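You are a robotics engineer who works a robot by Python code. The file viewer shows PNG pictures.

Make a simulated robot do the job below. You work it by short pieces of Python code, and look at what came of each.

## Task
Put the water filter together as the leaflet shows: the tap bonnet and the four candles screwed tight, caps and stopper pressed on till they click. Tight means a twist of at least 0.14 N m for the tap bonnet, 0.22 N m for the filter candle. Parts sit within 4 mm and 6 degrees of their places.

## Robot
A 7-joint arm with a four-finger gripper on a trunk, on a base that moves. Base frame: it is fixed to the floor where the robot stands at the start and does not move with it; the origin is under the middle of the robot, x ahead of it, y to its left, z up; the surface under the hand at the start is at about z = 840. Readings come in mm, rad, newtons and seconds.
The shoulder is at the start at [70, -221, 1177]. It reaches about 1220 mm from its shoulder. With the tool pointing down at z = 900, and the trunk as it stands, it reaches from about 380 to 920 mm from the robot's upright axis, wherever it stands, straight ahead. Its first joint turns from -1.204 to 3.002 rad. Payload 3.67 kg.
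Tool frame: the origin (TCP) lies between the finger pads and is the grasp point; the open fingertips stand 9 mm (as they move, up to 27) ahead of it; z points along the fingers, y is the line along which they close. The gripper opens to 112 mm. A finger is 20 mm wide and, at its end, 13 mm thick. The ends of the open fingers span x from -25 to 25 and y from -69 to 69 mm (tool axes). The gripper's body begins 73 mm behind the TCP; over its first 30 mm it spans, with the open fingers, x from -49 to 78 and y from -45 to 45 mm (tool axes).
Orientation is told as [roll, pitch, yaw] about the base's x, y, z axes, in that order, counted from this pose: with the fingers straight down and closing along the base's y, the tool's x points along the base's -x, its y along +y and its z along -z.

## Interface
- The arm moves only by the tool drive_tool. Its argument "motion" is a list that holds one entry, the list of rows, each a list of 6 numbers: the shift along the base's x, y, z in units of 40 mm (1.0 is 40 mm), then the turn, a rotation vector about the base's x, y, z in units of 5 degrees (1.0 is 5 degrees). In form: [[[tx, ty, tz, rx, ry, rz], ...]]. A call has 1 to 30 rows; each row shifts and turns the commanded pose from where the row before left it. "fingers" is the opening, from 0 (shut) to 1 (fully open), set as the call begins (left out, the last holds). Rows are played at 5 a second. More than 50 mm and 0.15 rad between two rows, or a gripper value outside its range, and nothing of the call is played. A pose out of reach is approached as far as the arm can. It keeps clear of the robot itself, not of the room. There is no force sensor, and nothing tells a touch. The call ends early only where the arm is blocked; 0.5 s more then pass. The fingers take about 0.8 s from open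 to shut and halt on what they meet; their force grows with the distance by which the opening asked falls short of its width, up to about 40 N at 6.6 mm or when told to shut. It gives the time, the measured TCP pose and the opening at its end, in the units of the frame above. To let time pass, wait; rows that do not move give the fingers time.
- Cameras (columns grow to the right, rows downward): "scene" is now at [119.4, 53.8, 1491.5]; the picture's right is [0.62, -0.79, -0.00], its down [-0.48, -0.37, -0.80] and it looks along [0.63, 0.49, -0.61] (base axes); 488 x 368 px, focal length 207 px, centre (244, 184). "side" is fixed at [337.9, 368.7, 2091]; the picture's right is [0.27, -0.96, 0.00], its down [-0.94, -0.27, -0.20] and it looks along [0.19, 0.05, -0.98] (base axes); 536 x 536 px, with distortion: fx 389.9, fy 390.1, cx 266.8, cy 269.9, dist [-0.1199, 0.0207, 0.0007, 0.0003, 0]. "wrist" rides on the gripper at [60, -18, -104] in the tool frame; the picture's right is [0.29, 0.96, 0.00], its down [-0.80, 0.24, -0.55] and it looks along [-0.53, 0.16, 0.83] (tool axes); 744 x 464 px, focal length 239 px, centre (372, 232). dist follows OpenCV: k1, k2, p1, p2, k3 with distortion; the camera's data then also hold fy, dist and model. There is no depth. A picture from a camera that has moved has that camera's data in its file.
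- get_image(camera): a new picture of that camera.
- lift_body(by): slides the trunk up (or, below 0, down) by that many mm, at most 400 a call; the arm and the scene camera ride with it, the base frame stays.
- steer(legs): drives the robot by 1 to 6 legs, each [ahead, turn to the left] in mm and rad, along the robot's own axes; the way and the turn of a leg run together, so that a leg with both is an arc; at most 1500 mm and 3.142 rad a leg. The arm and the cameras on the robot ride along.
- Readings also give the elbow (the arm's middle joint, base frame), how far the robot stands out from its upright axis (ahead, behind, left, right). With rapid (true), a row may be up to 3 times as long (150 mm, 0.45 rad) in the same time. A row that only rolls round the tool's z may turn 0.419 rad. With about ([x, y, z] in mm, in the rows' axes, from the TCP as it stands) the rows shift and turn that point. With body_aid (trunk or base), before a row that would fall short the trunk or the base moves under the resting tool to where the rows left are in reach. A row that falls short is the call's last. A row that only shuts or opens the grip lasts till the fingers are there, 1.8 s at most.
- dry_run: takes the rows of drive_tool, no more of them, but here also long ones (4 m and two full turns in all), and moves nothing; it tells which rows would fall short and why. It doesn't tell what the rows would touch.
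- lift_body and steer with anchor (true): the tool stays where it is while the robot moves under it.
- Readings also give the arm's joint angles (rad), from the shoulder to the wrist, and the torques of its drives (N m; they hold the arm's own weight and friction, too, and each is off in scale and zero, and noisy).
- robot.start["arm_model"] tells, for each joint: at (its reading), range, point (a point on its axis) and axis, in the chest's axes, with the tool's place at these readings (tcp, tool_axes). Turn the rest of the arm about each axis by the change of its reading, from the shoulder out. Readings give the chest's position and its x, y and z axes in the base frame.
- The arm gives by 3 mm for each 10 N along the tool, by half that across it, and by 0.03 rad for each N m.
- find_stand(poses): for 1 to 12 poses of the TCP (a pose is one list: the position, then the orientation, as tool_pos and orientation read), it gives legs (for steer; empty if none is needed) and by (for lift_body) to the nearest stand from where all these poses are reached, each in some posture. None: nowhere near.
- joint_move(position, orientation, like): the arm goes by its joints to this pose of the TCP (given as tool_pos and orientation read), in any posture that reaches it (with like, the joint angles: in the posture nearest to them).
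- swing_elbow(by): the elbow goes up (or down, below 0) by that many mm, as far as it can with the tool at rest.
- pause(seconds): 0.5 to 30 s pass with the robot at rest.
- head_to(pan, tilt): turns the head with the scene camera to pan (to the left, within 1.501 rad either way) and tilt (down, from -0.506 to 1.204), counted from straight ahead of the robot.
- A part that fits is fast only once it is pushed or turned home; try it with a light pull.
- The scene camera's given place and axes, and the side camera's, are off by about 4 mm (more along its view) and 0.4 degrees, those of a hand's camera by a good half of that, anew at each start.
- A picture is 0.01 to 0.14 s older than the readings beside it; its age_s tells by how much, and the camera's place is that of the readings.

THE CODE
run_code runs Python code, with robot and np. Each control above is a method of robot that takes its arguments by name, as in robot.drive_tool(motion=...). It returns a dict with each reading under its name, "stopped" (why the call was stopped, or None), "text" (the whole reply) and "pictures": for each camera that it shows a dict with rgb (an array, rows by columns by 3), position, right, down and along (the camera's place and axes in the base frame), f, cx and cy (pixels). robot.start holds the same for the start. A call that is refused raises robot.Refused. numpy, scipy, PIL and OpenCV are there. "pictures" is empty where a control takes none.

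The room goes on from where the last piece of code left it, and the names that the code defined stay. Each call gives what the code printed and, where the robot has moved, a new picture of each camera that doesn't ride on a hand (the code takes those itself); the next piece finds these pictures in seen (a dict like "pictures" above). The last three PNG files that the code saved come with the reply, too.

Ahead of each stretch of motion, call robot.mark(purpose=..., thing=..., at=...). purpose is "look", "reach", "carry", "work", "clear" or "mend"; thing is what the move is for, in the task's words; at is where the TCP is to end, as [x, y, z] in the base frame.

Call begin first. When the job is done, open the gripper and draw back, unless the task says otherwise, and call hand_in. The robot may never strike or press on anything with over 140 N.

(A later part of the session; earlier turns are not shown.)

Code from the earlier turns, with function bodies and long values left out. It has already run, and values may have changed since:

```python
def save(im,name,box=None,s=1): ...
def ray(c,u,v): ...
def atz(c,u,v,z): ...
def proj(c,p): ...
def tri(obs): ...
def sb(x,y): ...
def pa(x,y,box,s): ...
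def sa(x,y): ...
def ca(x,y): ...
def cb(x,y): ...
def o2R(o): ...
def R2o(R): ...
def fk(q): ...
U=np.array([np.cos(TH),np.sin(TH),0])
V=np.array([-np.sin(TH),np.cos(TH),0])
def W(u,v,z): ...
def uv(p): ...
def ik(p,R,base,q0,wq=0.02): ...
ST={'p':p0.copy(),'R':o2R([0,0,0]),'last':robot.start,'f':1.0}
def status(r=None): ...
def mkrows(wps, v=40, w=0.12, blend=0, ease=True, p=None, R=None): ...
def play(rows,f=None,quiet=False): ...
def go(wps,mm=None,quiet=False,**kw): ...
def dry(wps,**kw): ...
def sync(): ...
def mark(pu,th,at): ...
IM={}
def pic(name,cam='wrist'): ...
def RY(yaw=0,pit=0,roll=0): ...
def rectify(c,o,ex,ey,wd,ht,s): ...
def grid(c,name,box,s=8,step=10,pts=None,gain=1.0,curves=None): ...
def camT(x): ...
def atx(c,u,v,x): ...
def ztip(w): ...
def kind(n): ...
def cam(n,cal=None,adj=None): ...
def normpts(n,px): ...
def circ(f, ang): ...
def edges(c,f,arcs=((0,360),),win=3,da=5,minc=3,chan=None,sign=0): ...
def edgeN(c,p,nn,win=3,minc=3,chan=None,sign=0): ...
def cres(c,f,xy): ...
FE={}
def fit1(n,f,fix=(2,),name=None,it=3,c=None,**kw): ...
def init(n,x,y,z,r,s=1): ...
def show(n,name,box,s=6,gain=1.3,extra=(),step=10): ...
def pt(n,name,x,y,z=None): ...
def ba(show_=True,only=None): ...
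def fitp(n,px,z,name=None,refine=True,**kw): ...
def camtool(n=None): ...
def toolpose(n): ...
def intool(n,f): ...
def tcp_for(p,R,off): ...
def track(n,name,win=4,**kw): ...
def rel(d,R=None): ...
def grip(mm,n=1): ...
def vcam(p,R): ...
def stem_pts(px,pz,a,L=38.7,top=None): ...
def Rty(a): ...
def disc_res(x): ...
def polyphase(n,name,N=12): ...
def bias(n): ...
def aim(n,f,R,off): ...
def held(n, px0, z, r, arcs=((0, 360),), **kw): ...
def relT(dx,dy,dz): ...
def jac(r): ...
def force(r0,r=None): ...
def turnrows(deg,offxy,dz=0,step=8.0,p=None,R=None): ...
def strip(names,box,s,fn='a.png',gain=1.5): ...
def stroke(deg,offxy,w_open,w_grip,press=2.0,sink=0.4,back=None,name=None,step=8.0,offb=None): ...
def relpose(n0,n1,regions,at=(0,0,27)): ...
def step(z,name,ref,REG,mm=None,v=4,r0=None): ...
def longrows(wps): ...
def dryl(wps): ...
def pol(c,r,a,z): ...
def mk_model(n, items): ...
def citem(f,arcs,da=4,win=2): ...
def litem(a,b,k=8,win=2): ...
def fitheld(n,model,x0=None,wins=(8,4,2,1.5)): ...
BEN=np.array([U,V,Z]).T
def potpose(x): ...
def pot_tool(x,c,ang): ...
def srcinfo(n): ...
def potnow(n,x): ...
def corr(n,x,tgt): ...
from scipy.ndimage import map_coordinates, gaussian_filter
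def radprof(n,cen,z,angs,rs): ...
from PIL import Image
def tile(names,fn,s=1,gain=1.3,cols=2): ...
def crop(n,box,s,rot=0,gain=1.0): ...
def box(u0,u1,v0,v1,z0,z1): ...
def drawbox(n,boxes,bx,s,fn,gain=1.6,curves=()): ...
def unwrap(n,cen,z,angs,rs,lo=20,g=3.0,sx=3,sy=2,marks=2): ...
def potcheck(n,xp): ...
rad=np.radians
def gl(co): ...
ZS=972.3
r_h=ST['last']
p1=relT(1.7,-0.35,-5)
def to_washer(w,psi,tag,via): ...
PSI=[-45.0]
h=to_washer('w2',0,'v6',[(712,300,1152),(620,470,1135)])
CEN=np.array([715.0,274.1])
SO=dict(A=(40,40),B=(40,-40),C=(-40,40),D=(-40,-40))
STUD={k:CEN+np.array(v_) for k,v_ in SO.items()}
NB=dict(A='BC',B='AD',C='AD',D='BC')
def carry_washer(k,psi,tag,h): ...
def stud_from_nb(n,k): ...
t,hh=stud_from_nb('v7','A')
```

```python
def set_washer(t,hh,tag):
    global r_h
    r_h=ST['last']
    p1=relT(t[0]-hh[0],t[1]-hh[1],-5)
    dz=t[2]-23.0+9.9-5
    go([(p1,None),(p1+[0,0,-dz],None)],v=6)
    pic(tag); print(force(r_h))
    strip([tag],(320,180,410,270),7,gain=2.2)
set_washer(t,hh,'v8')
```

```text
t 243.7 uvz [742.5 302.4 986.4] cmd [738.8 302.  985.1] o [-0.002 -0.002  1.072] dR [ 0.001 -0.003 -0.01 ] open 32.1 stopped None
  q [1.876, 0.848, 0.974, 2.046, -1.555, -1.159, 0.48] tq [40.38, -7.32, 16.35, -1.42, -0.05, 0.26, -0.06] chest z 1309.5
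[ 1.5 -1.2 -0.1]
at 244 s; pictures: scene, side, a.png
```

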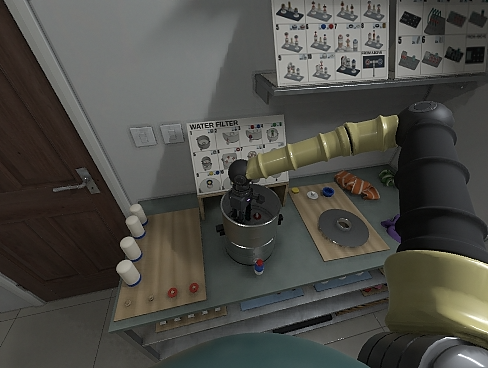

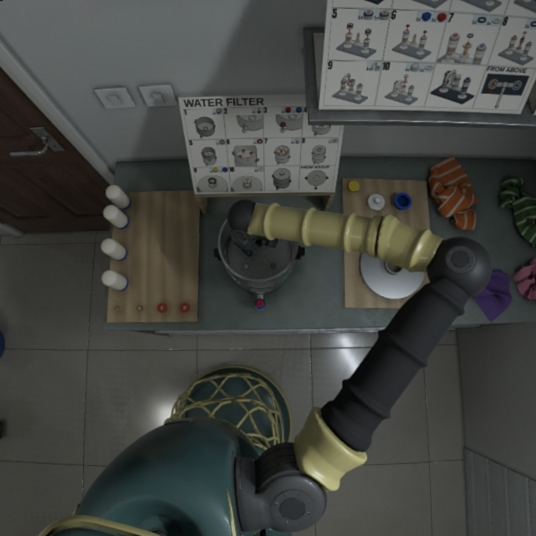

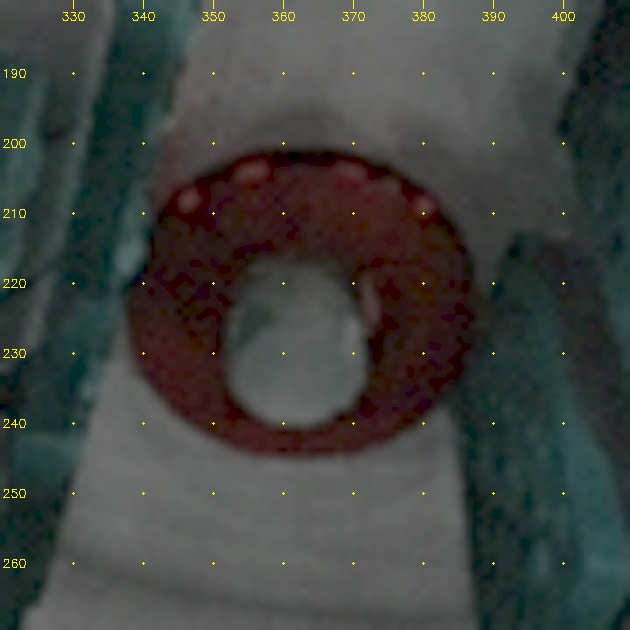

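```python
mark('clear','washer',ST['p']+[0,0,140])
grip(43,1); pic('v9')
h=to_washer('w1',90,'v10',[(712,335,1152),(620,460,1135)])
strip(['v9','v10o'],(300,170,430,290),6,gain=1.8)
```

```text
t 244.3 uvz [742.5 302.5 986. ] cmd [738.8 302.  985.1] o [-0.002 -0.004  1.082] dR [ 0.003 -0.004 -0.   ] open 42.6 stopped None
  q [1.876, 0.848, 0.974, 2.046, -1.555, -1.157, 0.473] tq [40.78, -5.99, 17.13, -1.28, 0.27, 0.17, 0.02] chest z 1309.5
18 every row is in reach
v10h w1 [568.36 590.97 858.94  15.8 ] n 70 / 72 rms 0.23
t 249.2 uvz [568.6 573.4 885.3] cmd [565.8 573.  883.6] o [-0.002 -0.005  1.86 ] dR [ 0.005 -0.    -0.008] open 42.6 stopped None
  q [1.686, 0.265, 1.007, 2.082, -1.749, -1.052, 0.389] tq [43.48, -1.62, 15.12, 0.81, 0.11, 0.21, -0.18] chest z 1308.8
v10o None [567.35 591.21 859.3   15.87] n 71 / 72 rms 0.3
in tool [-17.59   0.61  25.1 ]
at 249 s; pictures: scene, side, a.png
```

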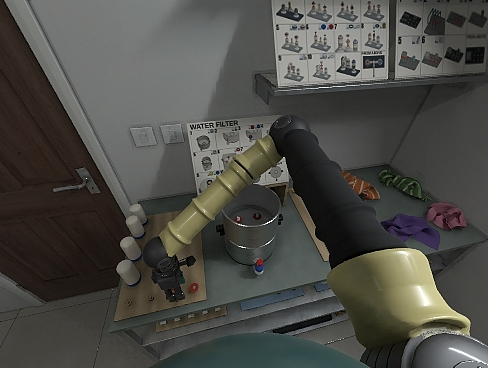

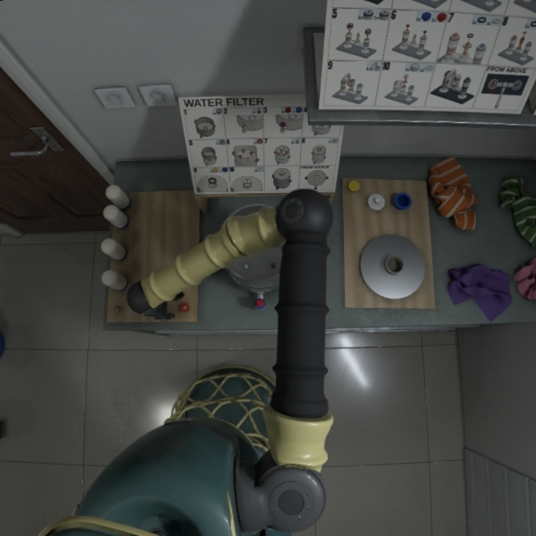

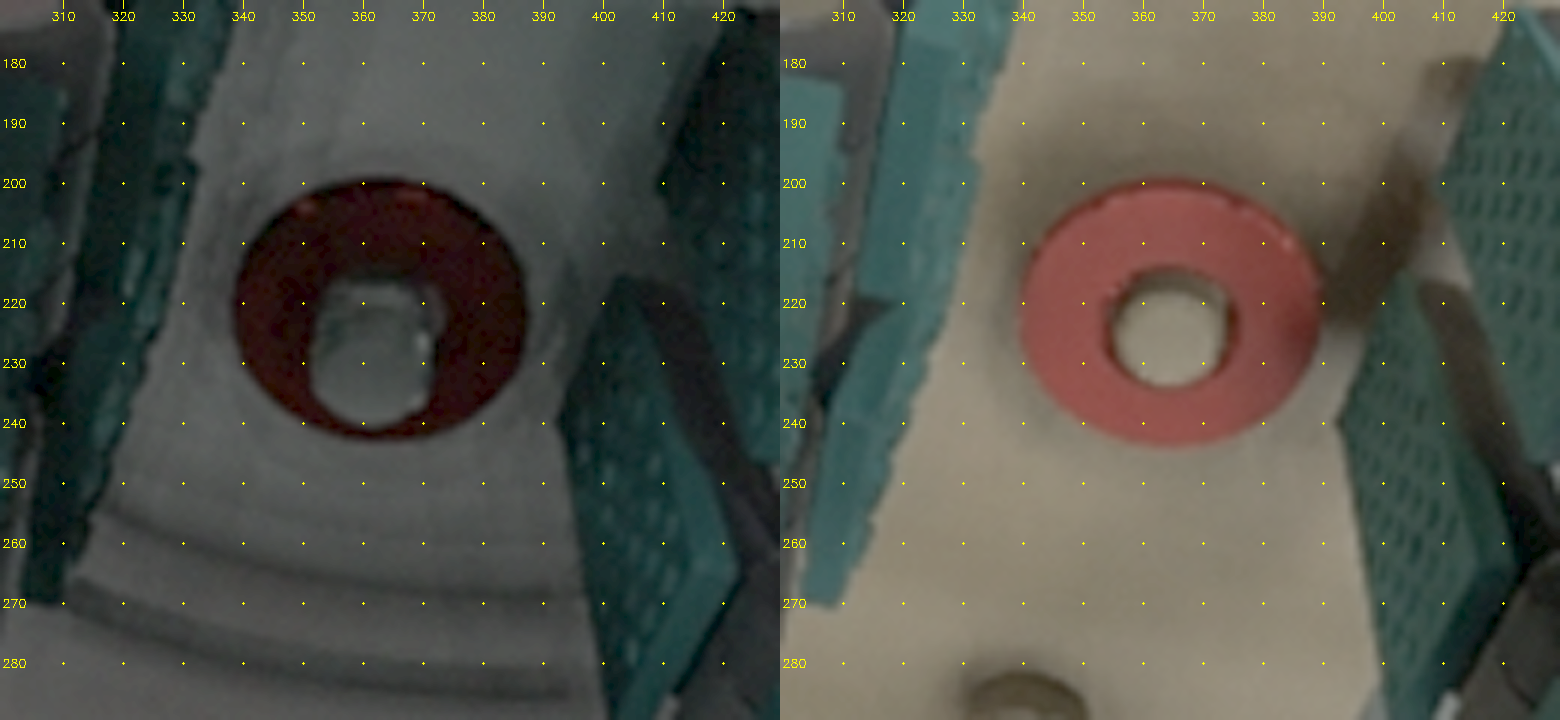

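```python
go([(relT(0,0.8,-1.8),None)],v=4,quiet=True)
carry_washer('C',135,'v11',h)
t,hh=stud_from_nb('v11','C')
```

```text
t 250.3 uvz [567.7 573.7 882.8] cmd [565.  573.  881.8] o [-0.003 -0.004  1.863] dR [ 0.005 -0.002 -0.005] open 32.0 stopped None
  q [1.686, 0.265, 1.005, 2.084, -1.751, -1.049, 0.393] tq [43.76, 0.55, 14.19, 0.09, 0.1, 0.21, -0.25] chest z 1308.8
18 every row is in reach
t 255.2 uvz [ 686.4  301.2 1005.6] cmd [ 684.1  301.  1004.8] o [ 0.003 -0.002  2.647] dR [-0.002  0.003 -0.006] open 32.0 stopped None
  q [1.855, 0.922, 1.056, 2.182, -1.592, -1.239, -1.009] tq [37.57, -6.69, 16.12, -1.51, 0.1, -0.1, -0.06] chest z 1306.8
v11 None [754.51 313.69 972.3    5.48] n 54 / 70 rms 0.36
v11 None [674.97 234.45 972.3    4.97] n 65 / 70 rms 0.29
mid [714.74 274.07] half 56.14 stud [675.12 313.84] tool [-17.19  -1.33  32.61]
v11 None [-16.53   0.85 -23.    16.29] n 56 / 63 rms 0.32
at 255 s; pictures: scene, side, a.png
```

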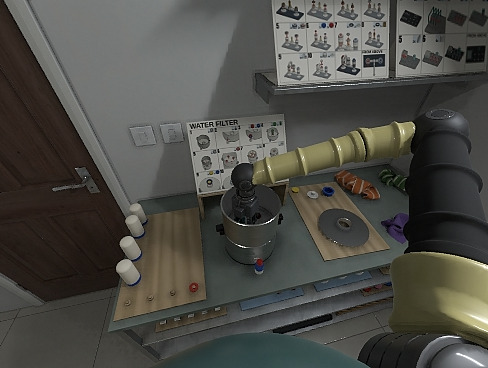

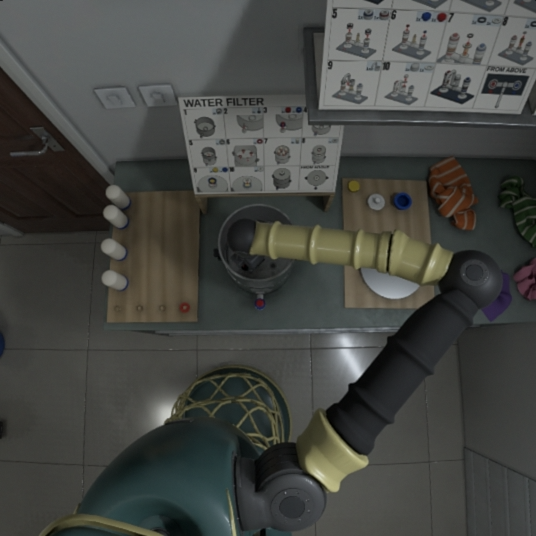

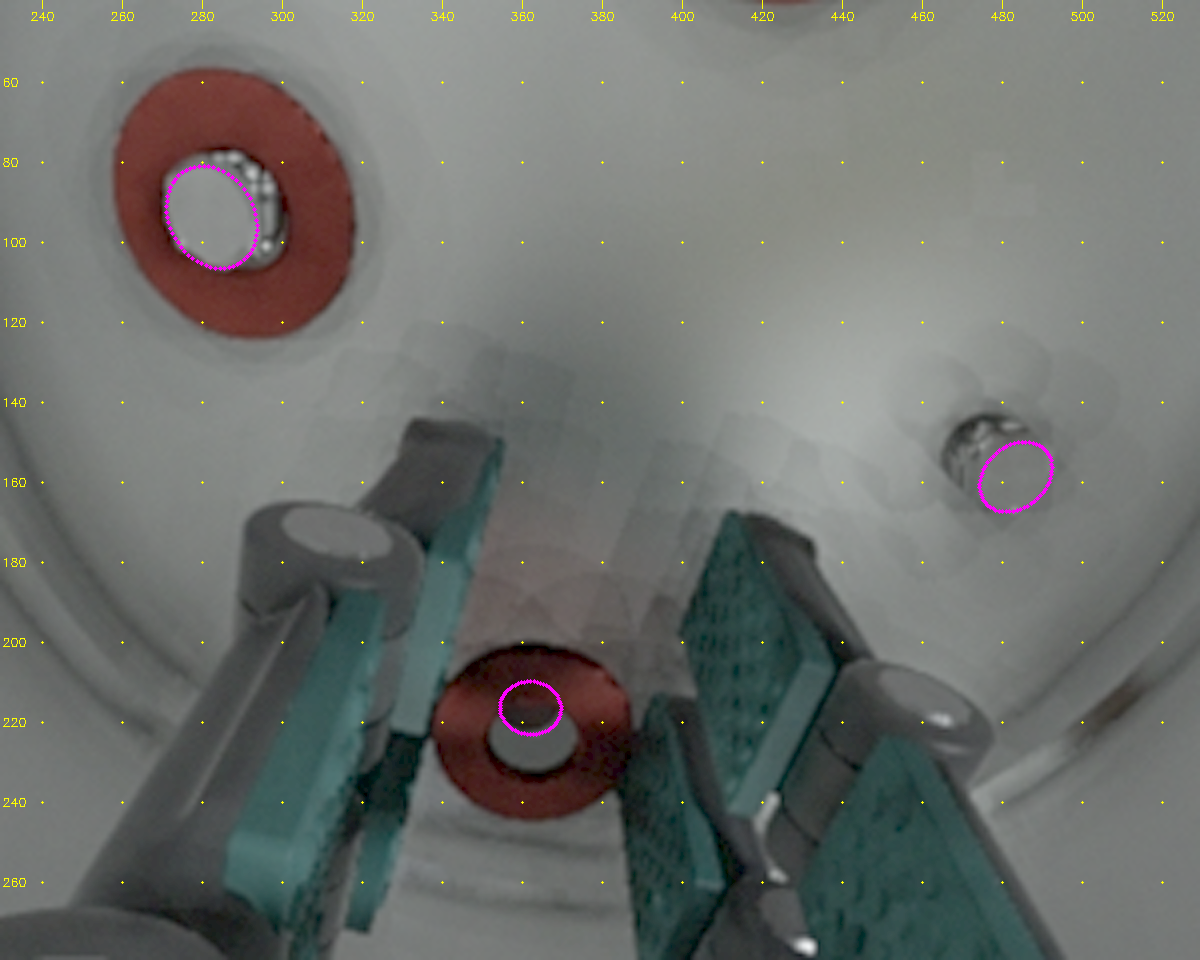

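```python
set_washer(t,hh,'v12')
```

```text
t 256.7 uvz [687.  301.2 986.1] cmd [684.  301.8 985.3] o [ 0.003 -0.002  2.647] dR [-0.002  0.003 -0.006] open 32.0 stopped None
  q [1.824, 0.915, 1.051, 2.173, -1.623, -1.223, -1.002] tq [37.63, -6.24, 16.07, 1.37, 0.07, 0.26, -0.04] chest z 1306.6
[ 1.7 -1.5 -0.1]
at 257 s; pictures: scene, side, a.png
```

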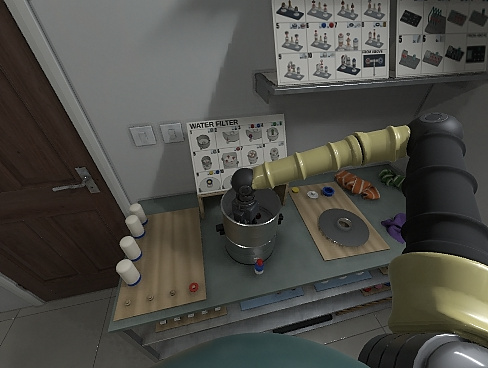

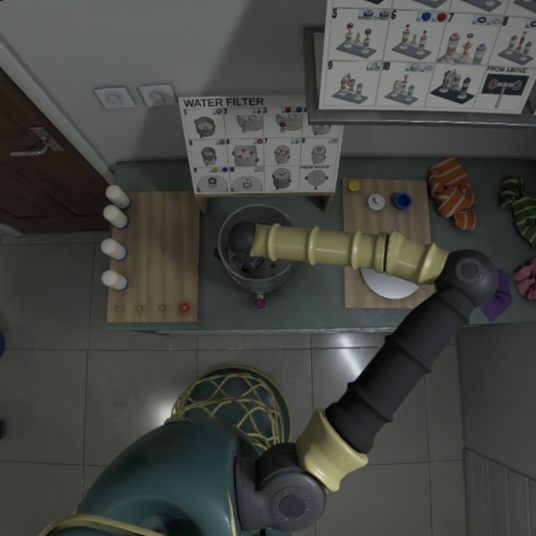

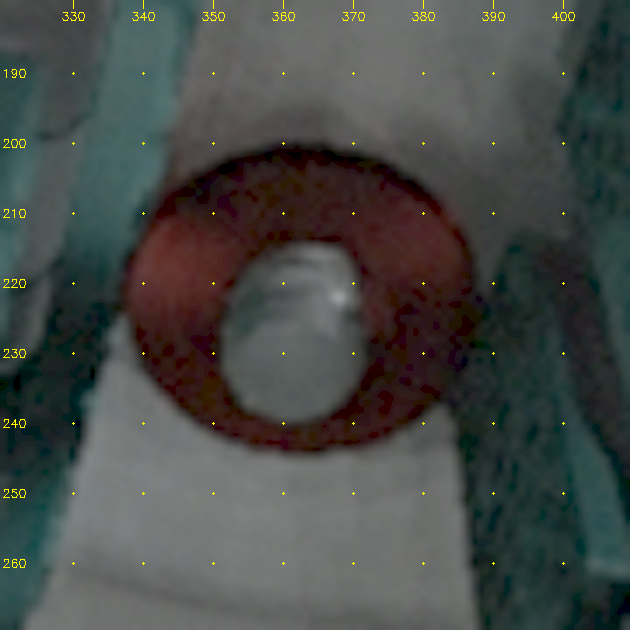

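```python
mark('clear','washer',ST['p']+[0,0,140])
grip(43,1); pic('v13')
h=to_washer('w0',180,'v14',[(672,335,1152),(610,465,1135)])
strip(['v13','v14o'],(300,170,430,290),6,gain=1.8)
```

```text
t 257.4 uvz [686.8 301.3 986.6] cmd [684.  301.8 985.3] o [ 0.001 -0.002  2.647] dR [ 0.     0.002 -0.006] open 42.8 stopped None
  q [1.824, 0.915, 1.051, 2.175, -1.621, -1.222, -1.002] tq [37.62, -5.6, 15.91, -0.67, -0.22, 0.28, -0.14] chest z 1306.6
17 every row is in reach
v14h w0 [568.04 516.77 858.47  15.96] n 65 / 72 rms 0.3
t 261.9 uvz [585.4 518.5 882.5] cmd [581.8 517.5 881.7] o [ 0.005 -0.003 -2.851] dR [-0.006  0.001 -0.006] open 42.8 stopped None
  q [1.641, 0.417, 1.045, 2.131, -1.792, -1.122, -1.265] tq [43.42, -0.1, 16.47, 1.26, 0.04, 0.01, -0.13] chest z 1306.8
v14o None [568.24 518.07 859.3   15.65] n 68 / 70 rms 0.3
in tool [-16.88  -0.06  23.16]
at 262 s; pictures: scene, side, a.png
```

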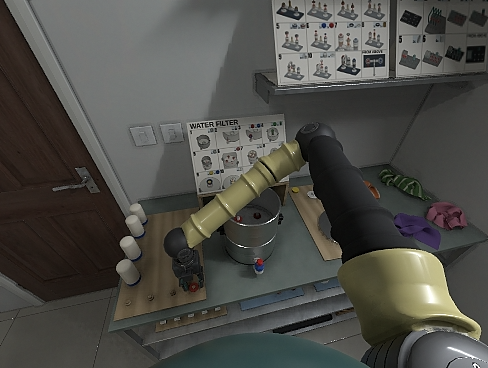

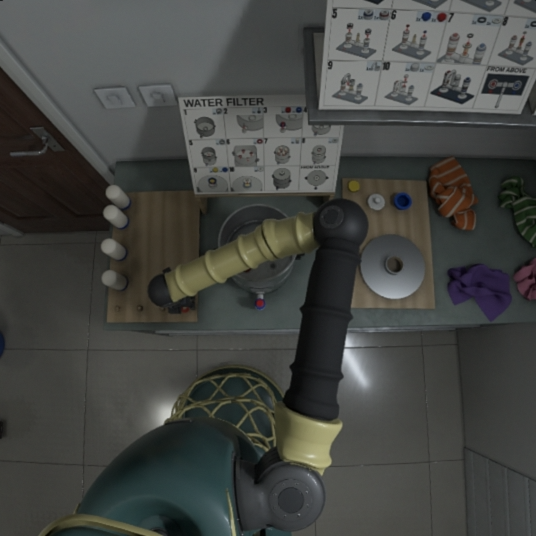

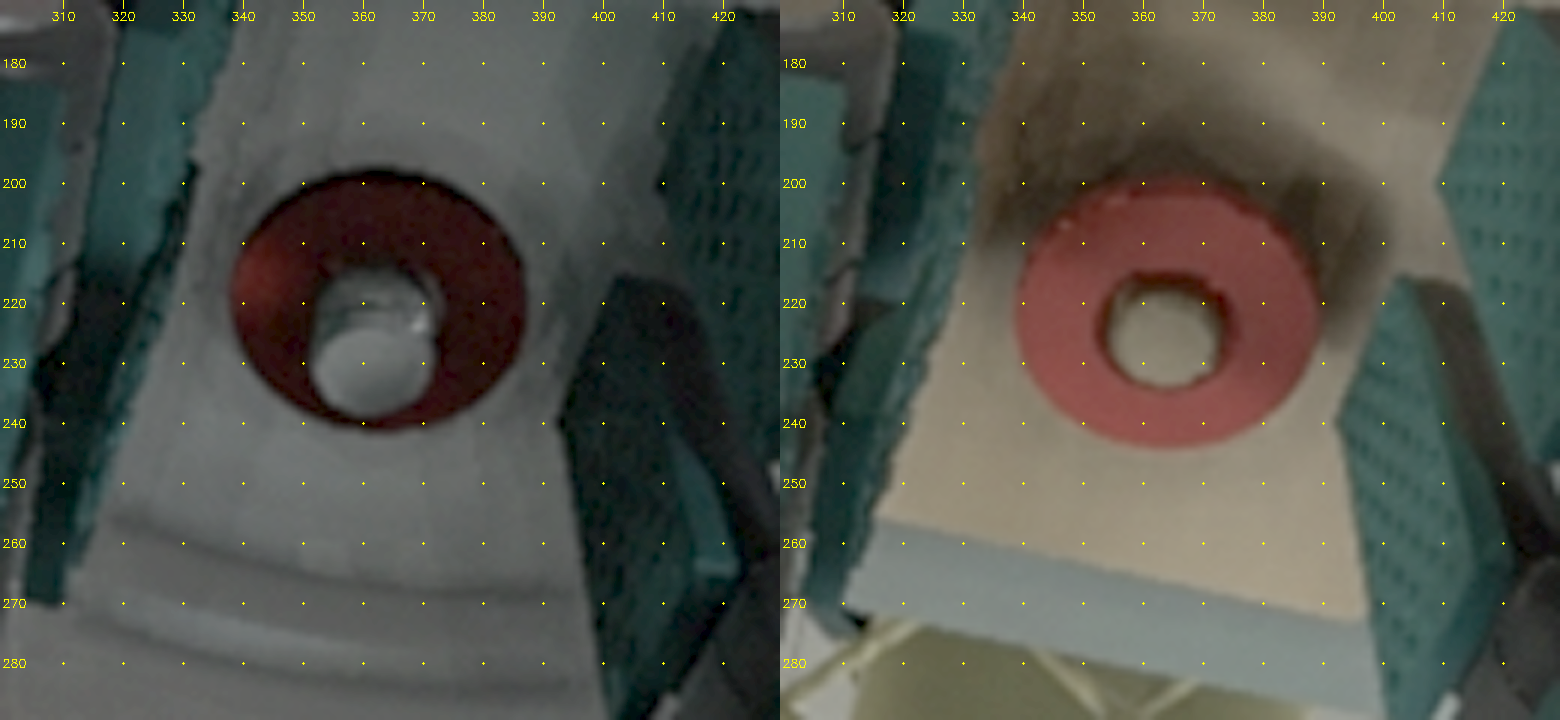

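```python
carry_washer('D',225,'v15',h)
t,hh=stud_from_nb('v15','D')
```

```text
t 262.7 uvz [584.  517.  883.6] cmd [581.8 517.5 881.7] o [ 0.003 -0.003 -2.851] dR [-0.004  0.002 -0.006] open 31.8 stopped None
  q [1.641, 0.417, 1.045, 2.133, -1.792, -1.121, -1.264] tq [42.81, -1.89, 16.49, 2.0, 0.11, 0.03, -0.26] chest z 1306.8
19 every row is in reach
t 267.4 uvz [ 688.   245.1 1005.5] cmd [ 684.8  245.5 1004.8] o [ 0.    -0.006 -2.062] dR [-0.005  0.003 -0.003] open 31.8 stopped None
  q [1.799, 1.052, 1.122, 2.19, -1.623, -1.307, -2.683] tq [35.33, -6.95, 16.96, 0.07, 0.03, 0.36, -0.1] chest z 1306.0
v15 None [753.44 235.08 972.3    5.54] n 47 / 55 rms 0.36
v15 None [674.42 314.41 972.3    5.11] n 71 / 72 rms 0.29
mid [713.93 274.75] half 55.98 stud [674.26 235.24] tool [-16.24  -2.97  32.59]
v15 None [-16.35   0.9  -23.    16.22] n 51 / 62 rms 0.37
at 267 s; pictures: scene, side, a.png
```

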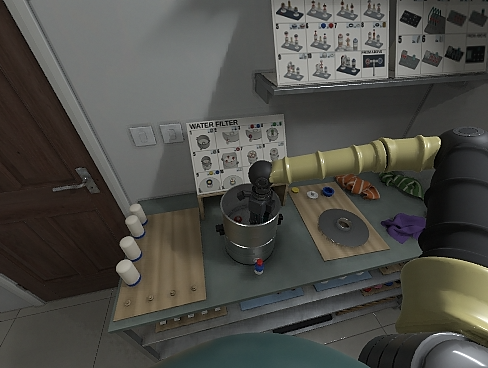

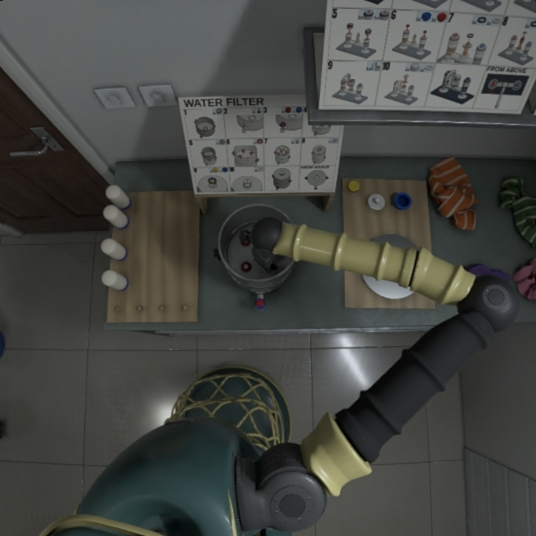

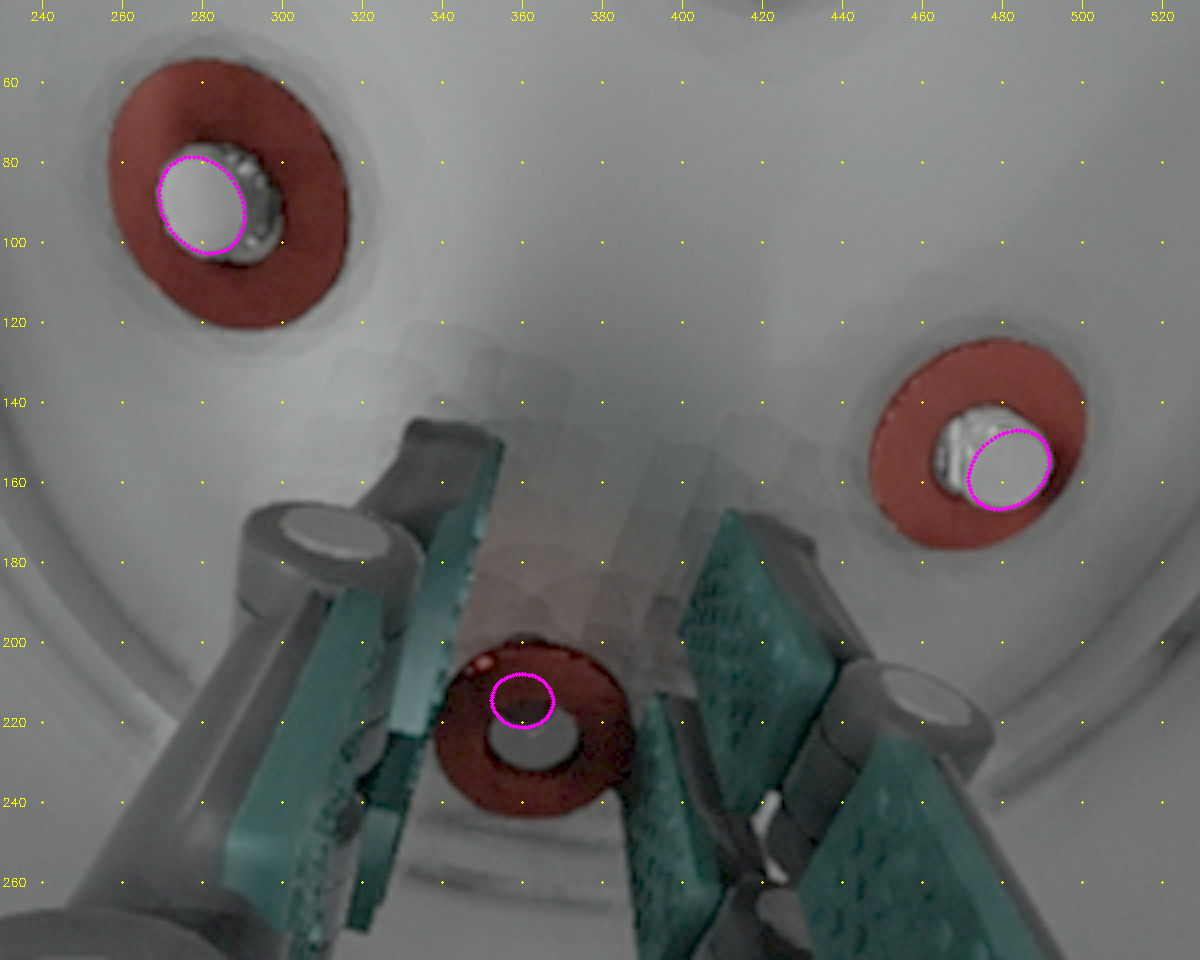

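```python
set_washer(t+np.array([-0.3,0.1,0]),hh,'v16')
```

```text
t 269.1 uvz [686.9 247.1 985.8] cmd [683.3 246.7 985.3] o [ 0.    -0.006 -2.062] dR [-0.005  0.003 -0.003] open 31.8 stopped None
  q [1.78, 1.045, 1.1, 2.187, -1.651, -1.279, -2.672] tq [33.55, -6.34, 15.63, -0.48, 0.07, 0.04, -0.14] chest z 1306.0
[0.3 1.4 2.5]
at 269 s; pictures: scene, side, a.png
```

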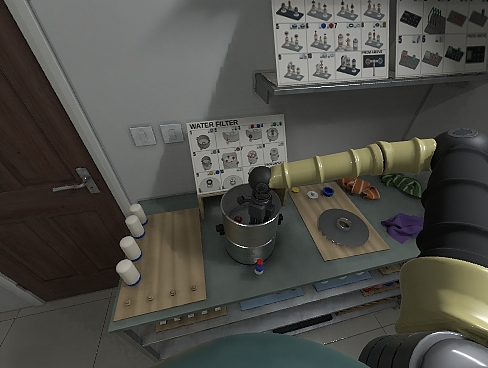

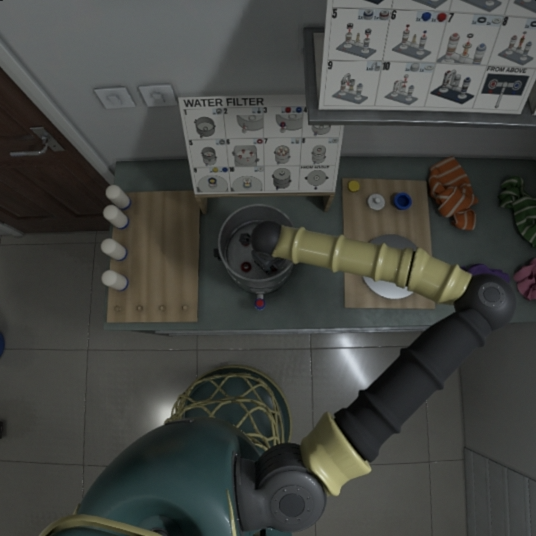

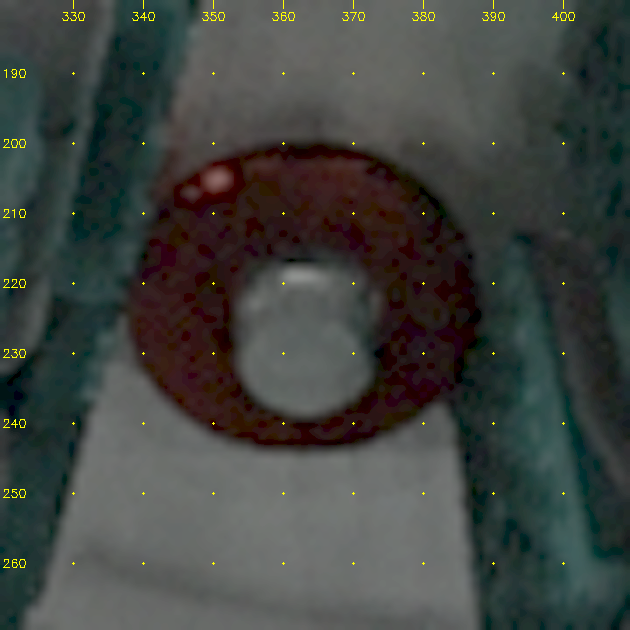

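```python
mark('clear','washer',ST['p']+[0,0,140])
grip(43,1); pic('v17')
from PIL import ImageDraw
def drawcirc(n,circs,bx,s,fn,gain=1.3):
    c=cam(n); im=crop(n,bx,s,0,gain); d=ImageDraw.Draw(im)
    for f,col in circs:
        for a in range(0,360,5):
            q=(np.array(proj(c,W(f[0]+f[3]*np.cos(np.radians(a)),f[1]+f[3]*np.sin(np.radians(a)),f[2]))).ravel()+0.5-np.array(bx[:2]))*s
            d.ellipse([q[0]-1,q[1]-1,q[0]+1,q[1]+1],fill=col)
    if fn: im.save(fn)
    return im
CA=[(651,734.3),(752.6,743),(861.8,744.6),(931.6,744.6)]
cs=[]
for q in CA: cs+=[((q[0],q[1],848,25),'lime'),((q[0],q[1],859,25),'yellow'),((q[0],q[1],952,24.5),'red')]
drawcirc('v0',cs,(480,150,710,340),6,'a.png')
tile(['v6h','v10h','v14h','v17'],'b.png',s=1.0)
```

```text
t 269.8 uvz [686.5 247.2 986.2] cmd [683.3 246.7 985.3] o [ 0.    -0.006 -2.062] dR [-0.005  0.003 -0.003] open 42.6 stopped None
  q [1.782, 1.045, 1.1, 2.187, -1.651, -1.279, -2.672] tq [34.78, -5.39, 16.09, -0.36, 0.12, 0.03, -0.2] chest z 1306.0
at 270 s; pictures: scene, side, a.png, b.png
```

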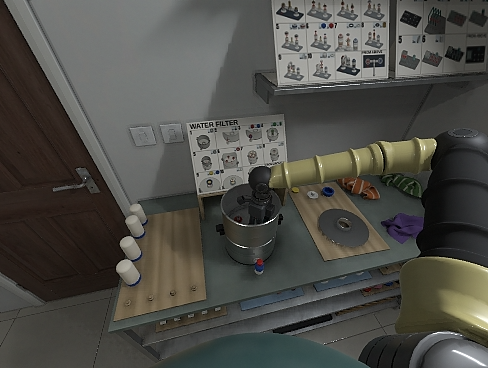

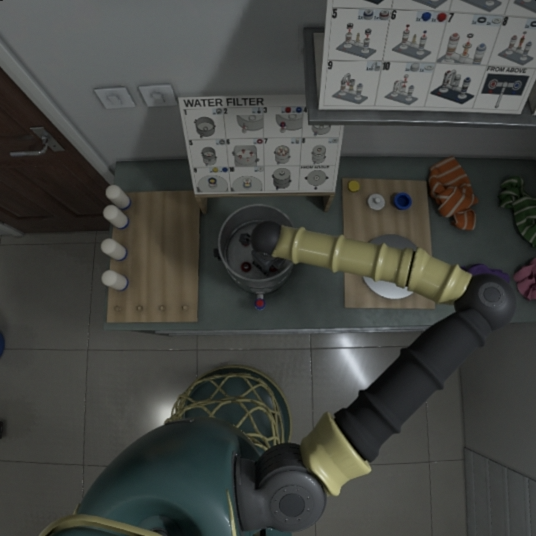

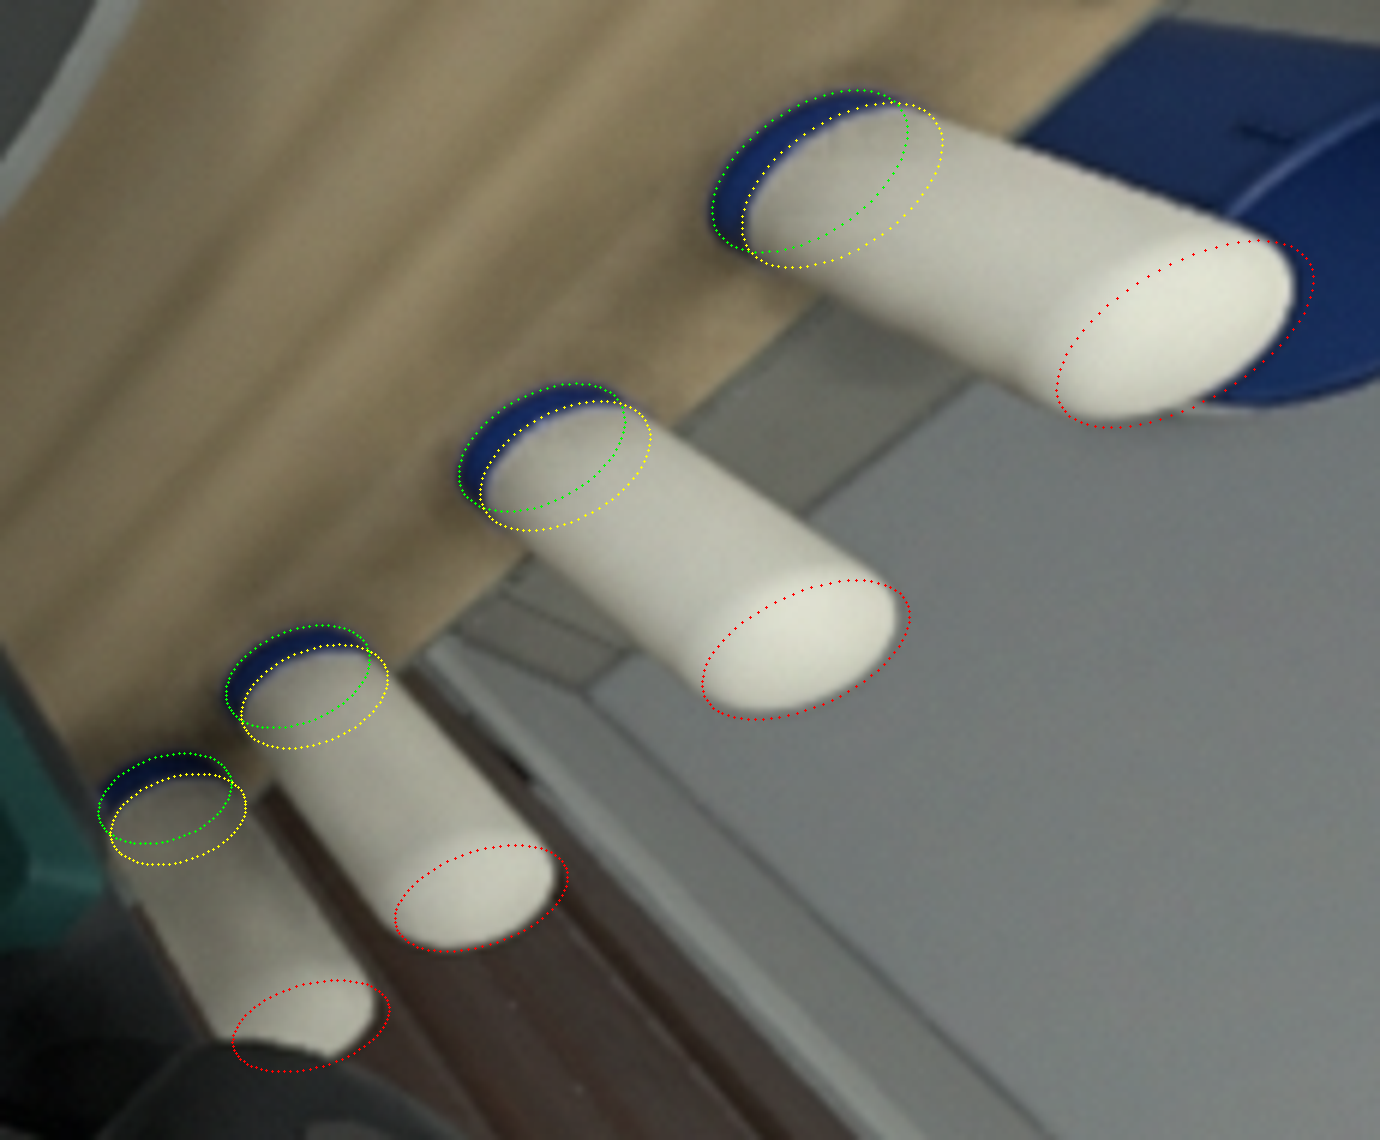

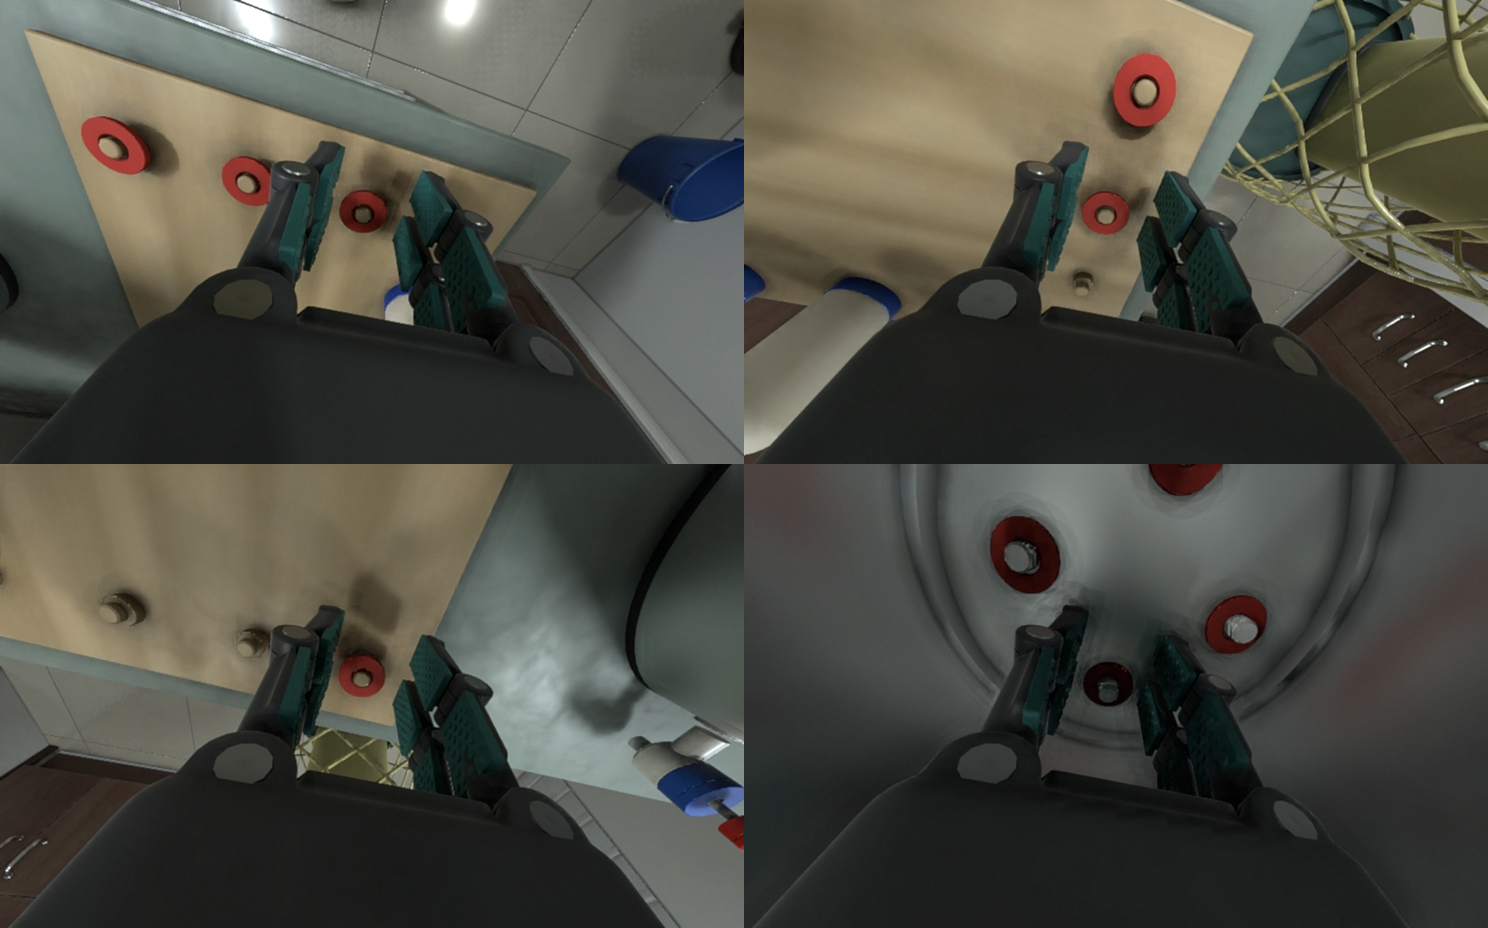

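```python
def rect_tool(n,xp,ys,zs,gain=2.0):
    c=camtool(); g=IM[n]['rgb'].astype(float)
    Y,Zz=np.meshgrid(ys,zs)
    P=np.c_[np.full(Y.size,xp),Y.ravel(),Zz.ravel()]
    px=np.array(proj(c,P))
    out=np.stack([map_coordinates(g[...,k],[px[:,1],px[:,0]],order=1) for k in range(3)],1).reshape(len(zs),len(ys),3)
    out=np.clip(out*gain,0,255).astype(np.uint8)
    im=Image.fromarray(out); d=ImageDraw.Draw(im); s=1/(ys[1]-ys[0])
    for y in range(int(np.ceil(ys[0]/5)*5),int(ys[-1]),5):
        for z in range(int(np.ceil(zs[0]/5)*5),int(zs[-1]),5):
            a,b=(y-ys[0])*s,(z-zs[0])*s; d.ellipse([a-1,b-1,a+1,b+1],fill='yellow')
        if y%10==0: d.text(((y-ys[0])*s-6,2),str(y),fill='yellow')
    for z in range(int(np.ceil(zs[0]/10)*10),int(zs[-1]),10): d.text((2,(z-zs[0])*s-5),str(z),fill='yellow')
    return im
print(IM['v1']['opening'],IM['g13']['opening'],IM['u0']['opening'])
a=rect_tool('v10h',25-0.8,np.arange(-60,60,0.08),np.arange(-45,35,0.08)); a.save('a.png'); print(IM['v10h']['opening'])
```

```text
43.5 46.0 56.1
42.6
at 270 s; pictures: a.png
```

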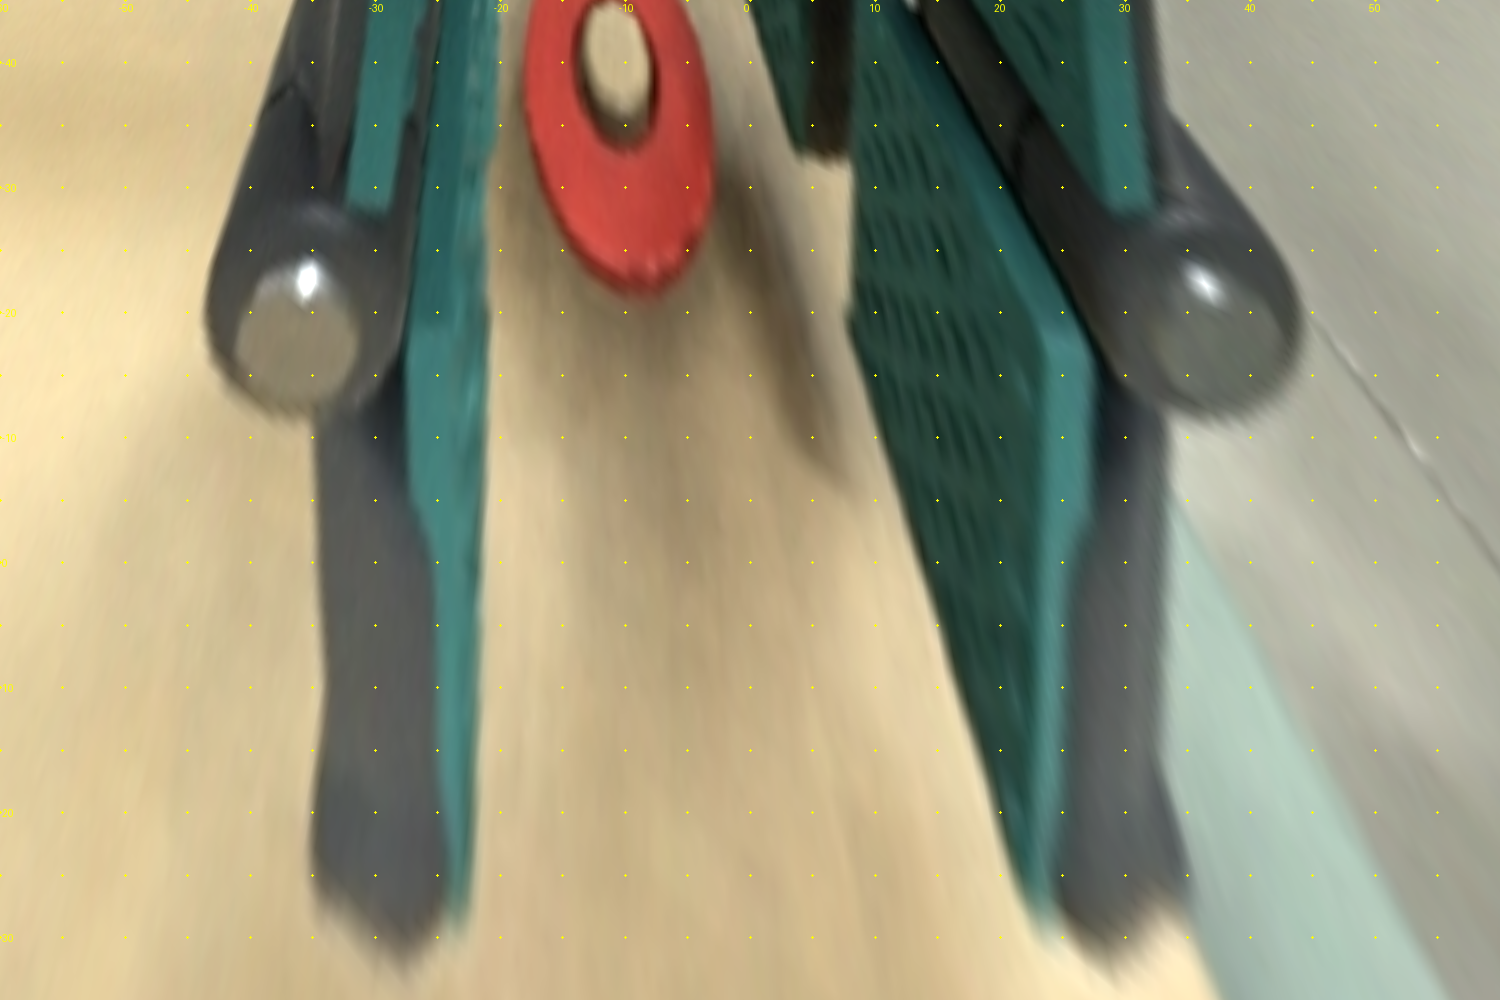

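```python
Rc=RY(rad(215))
ph=tcp_for(W(651,734.3,953),Rc,np.array([-0.8,-0.8,26+18]))-BEN@np.array([2.6,0.3,0.7])
p0=ST['p'].copy()
wps=[(np.array([p0[0],p0[1],1128.]),None),(W(680,300,1152),RY(rad(223))),(W(660,480,1150),RY(rad(219))),(ph+[0,0,50],Rc),(ph,Rc)]
dry(wps,blend=25)
mark('reach','filter candle',ph-[0,0,38])
go(wps[:1],v=35,quiet=True,ease=True) if False else None
rows=mkrows(wps,blend=25)[0]; print(len(rows))
go(wps,blend=25,mm=43)
PSI[0]=215
pic('c0h')
grid(IM['c0h'],'a.png',(0,0,744,464),s=2,step=50,gain=1.2)
```

```text
20 every row is in reach
20
t 274.4 uvz [651.9 734.5 998.3] cmd [649.5 733.8 996.3] o [-0.002 -0.004 -2.239] dR [-0.002  0.004 -0.005] open 42.6 stopped None
  q [1.721, 0.073, 1.237, 1.716, -1.457, -1.23, -2.03] tq [48.66, 2.3, 17.17, -3.21, -0.08, 0.35, 0.06] chest z 1310.8
at 274 s; pictures: scene, side, a.png
```

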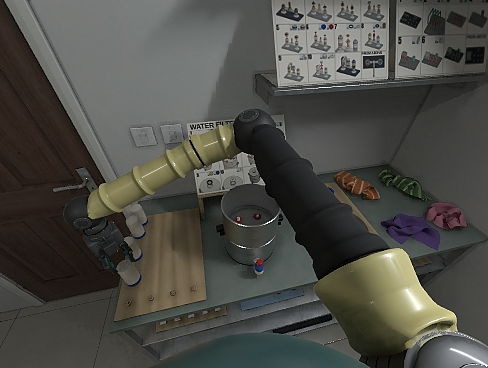

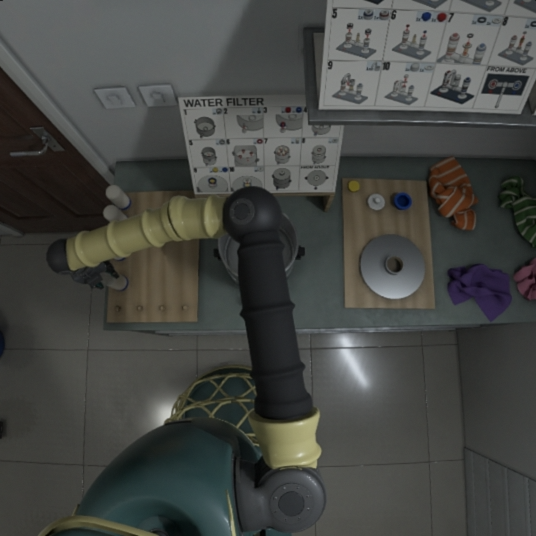

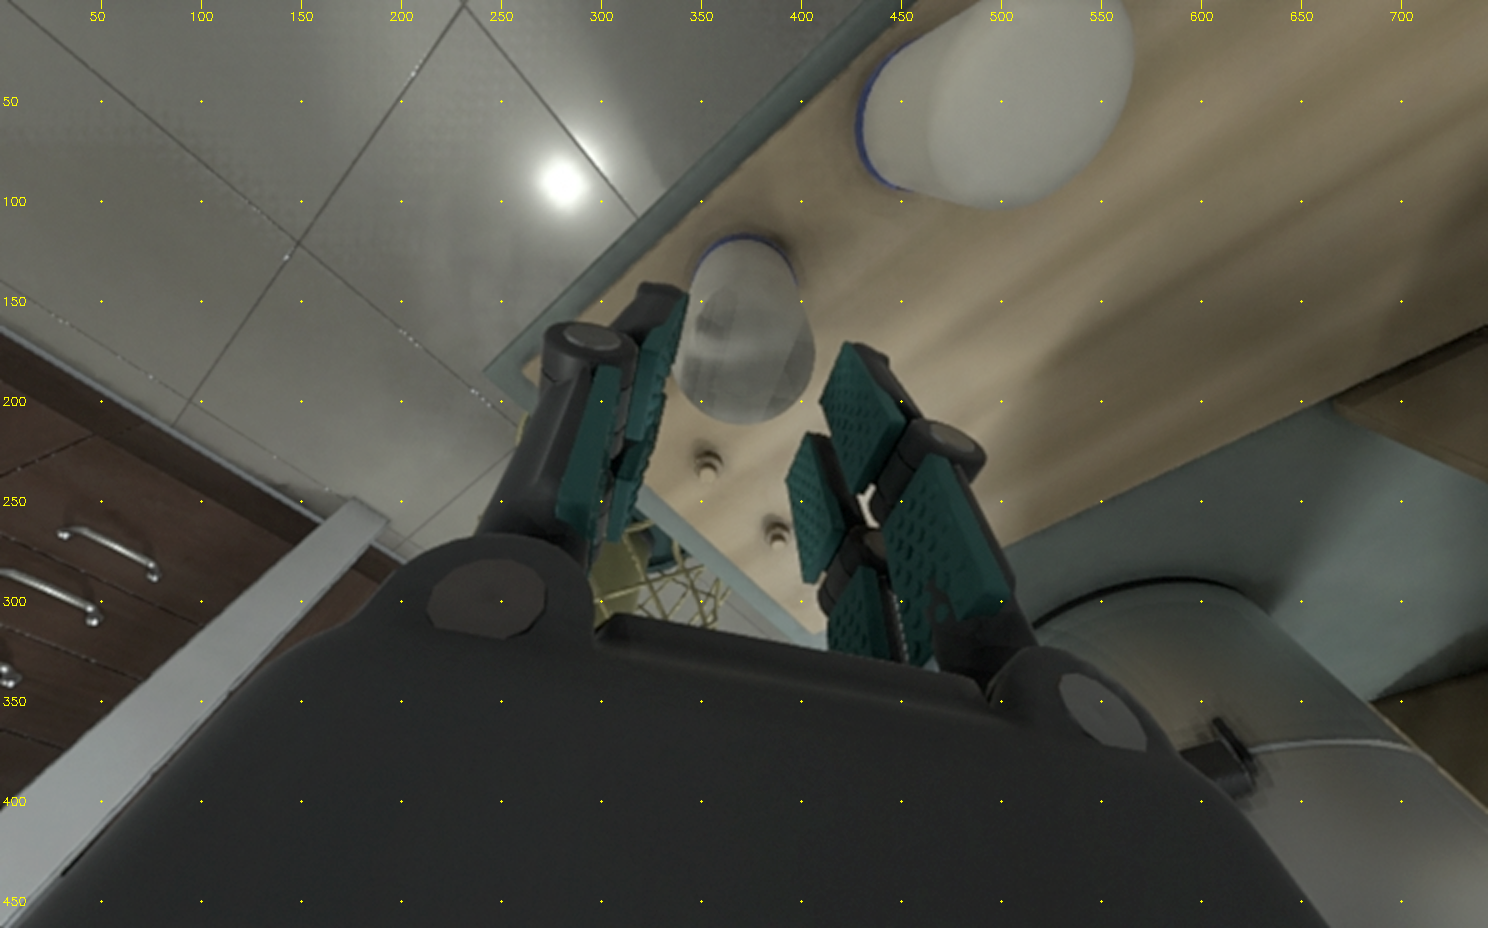

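```python
def candle_sil(c,q,prof,na=180):
    pts=[]
    for z,r in prof:
        a=np.linspace(0,2*np.pi,na,endpoint=False)
        pts.append(W(0,0,0)[None]+np.outer(q[0]+r*np.cos(a),U)+np.outer(q[1]+r*np.sin(a),V)+np.array([0,0,z]))
    return np.array(proj(c,np.vstack(pts)))
cs=[]
for q in CA[:2]: cs+=[((q[0],q[1],848,25),'lime'),((q[0],q[1],859,24.5),'yellow'),((q[0],q[1],948,24.5),'red')]
drawcirc('c0h',cs,(320,0,580,225),6,'a.png',gain=1.6)
fb=fit1('c0h',[651,734.3,848,25],arcs=((-45,100),),win=3)
fb=fit1('c0h',[651,734.3,848,25],arcs=((-45,100),),win=3,fix=(2,3))
ft=fit1('c0h',[651,734.3,948,24.5],arcs=((110,300),),win=4)
```

```text
c0h None [650.23 732.27 848.    26.47] n 26 / 26 rms 0.13
c0h None [651.61 733.23 848.    25.  ] n 25 / 27 rms 0.26
c0h None [651.8  734.15 948.    22.84] n 35 / 37 rms 0.31
at 274 s; pictures: a.png
```

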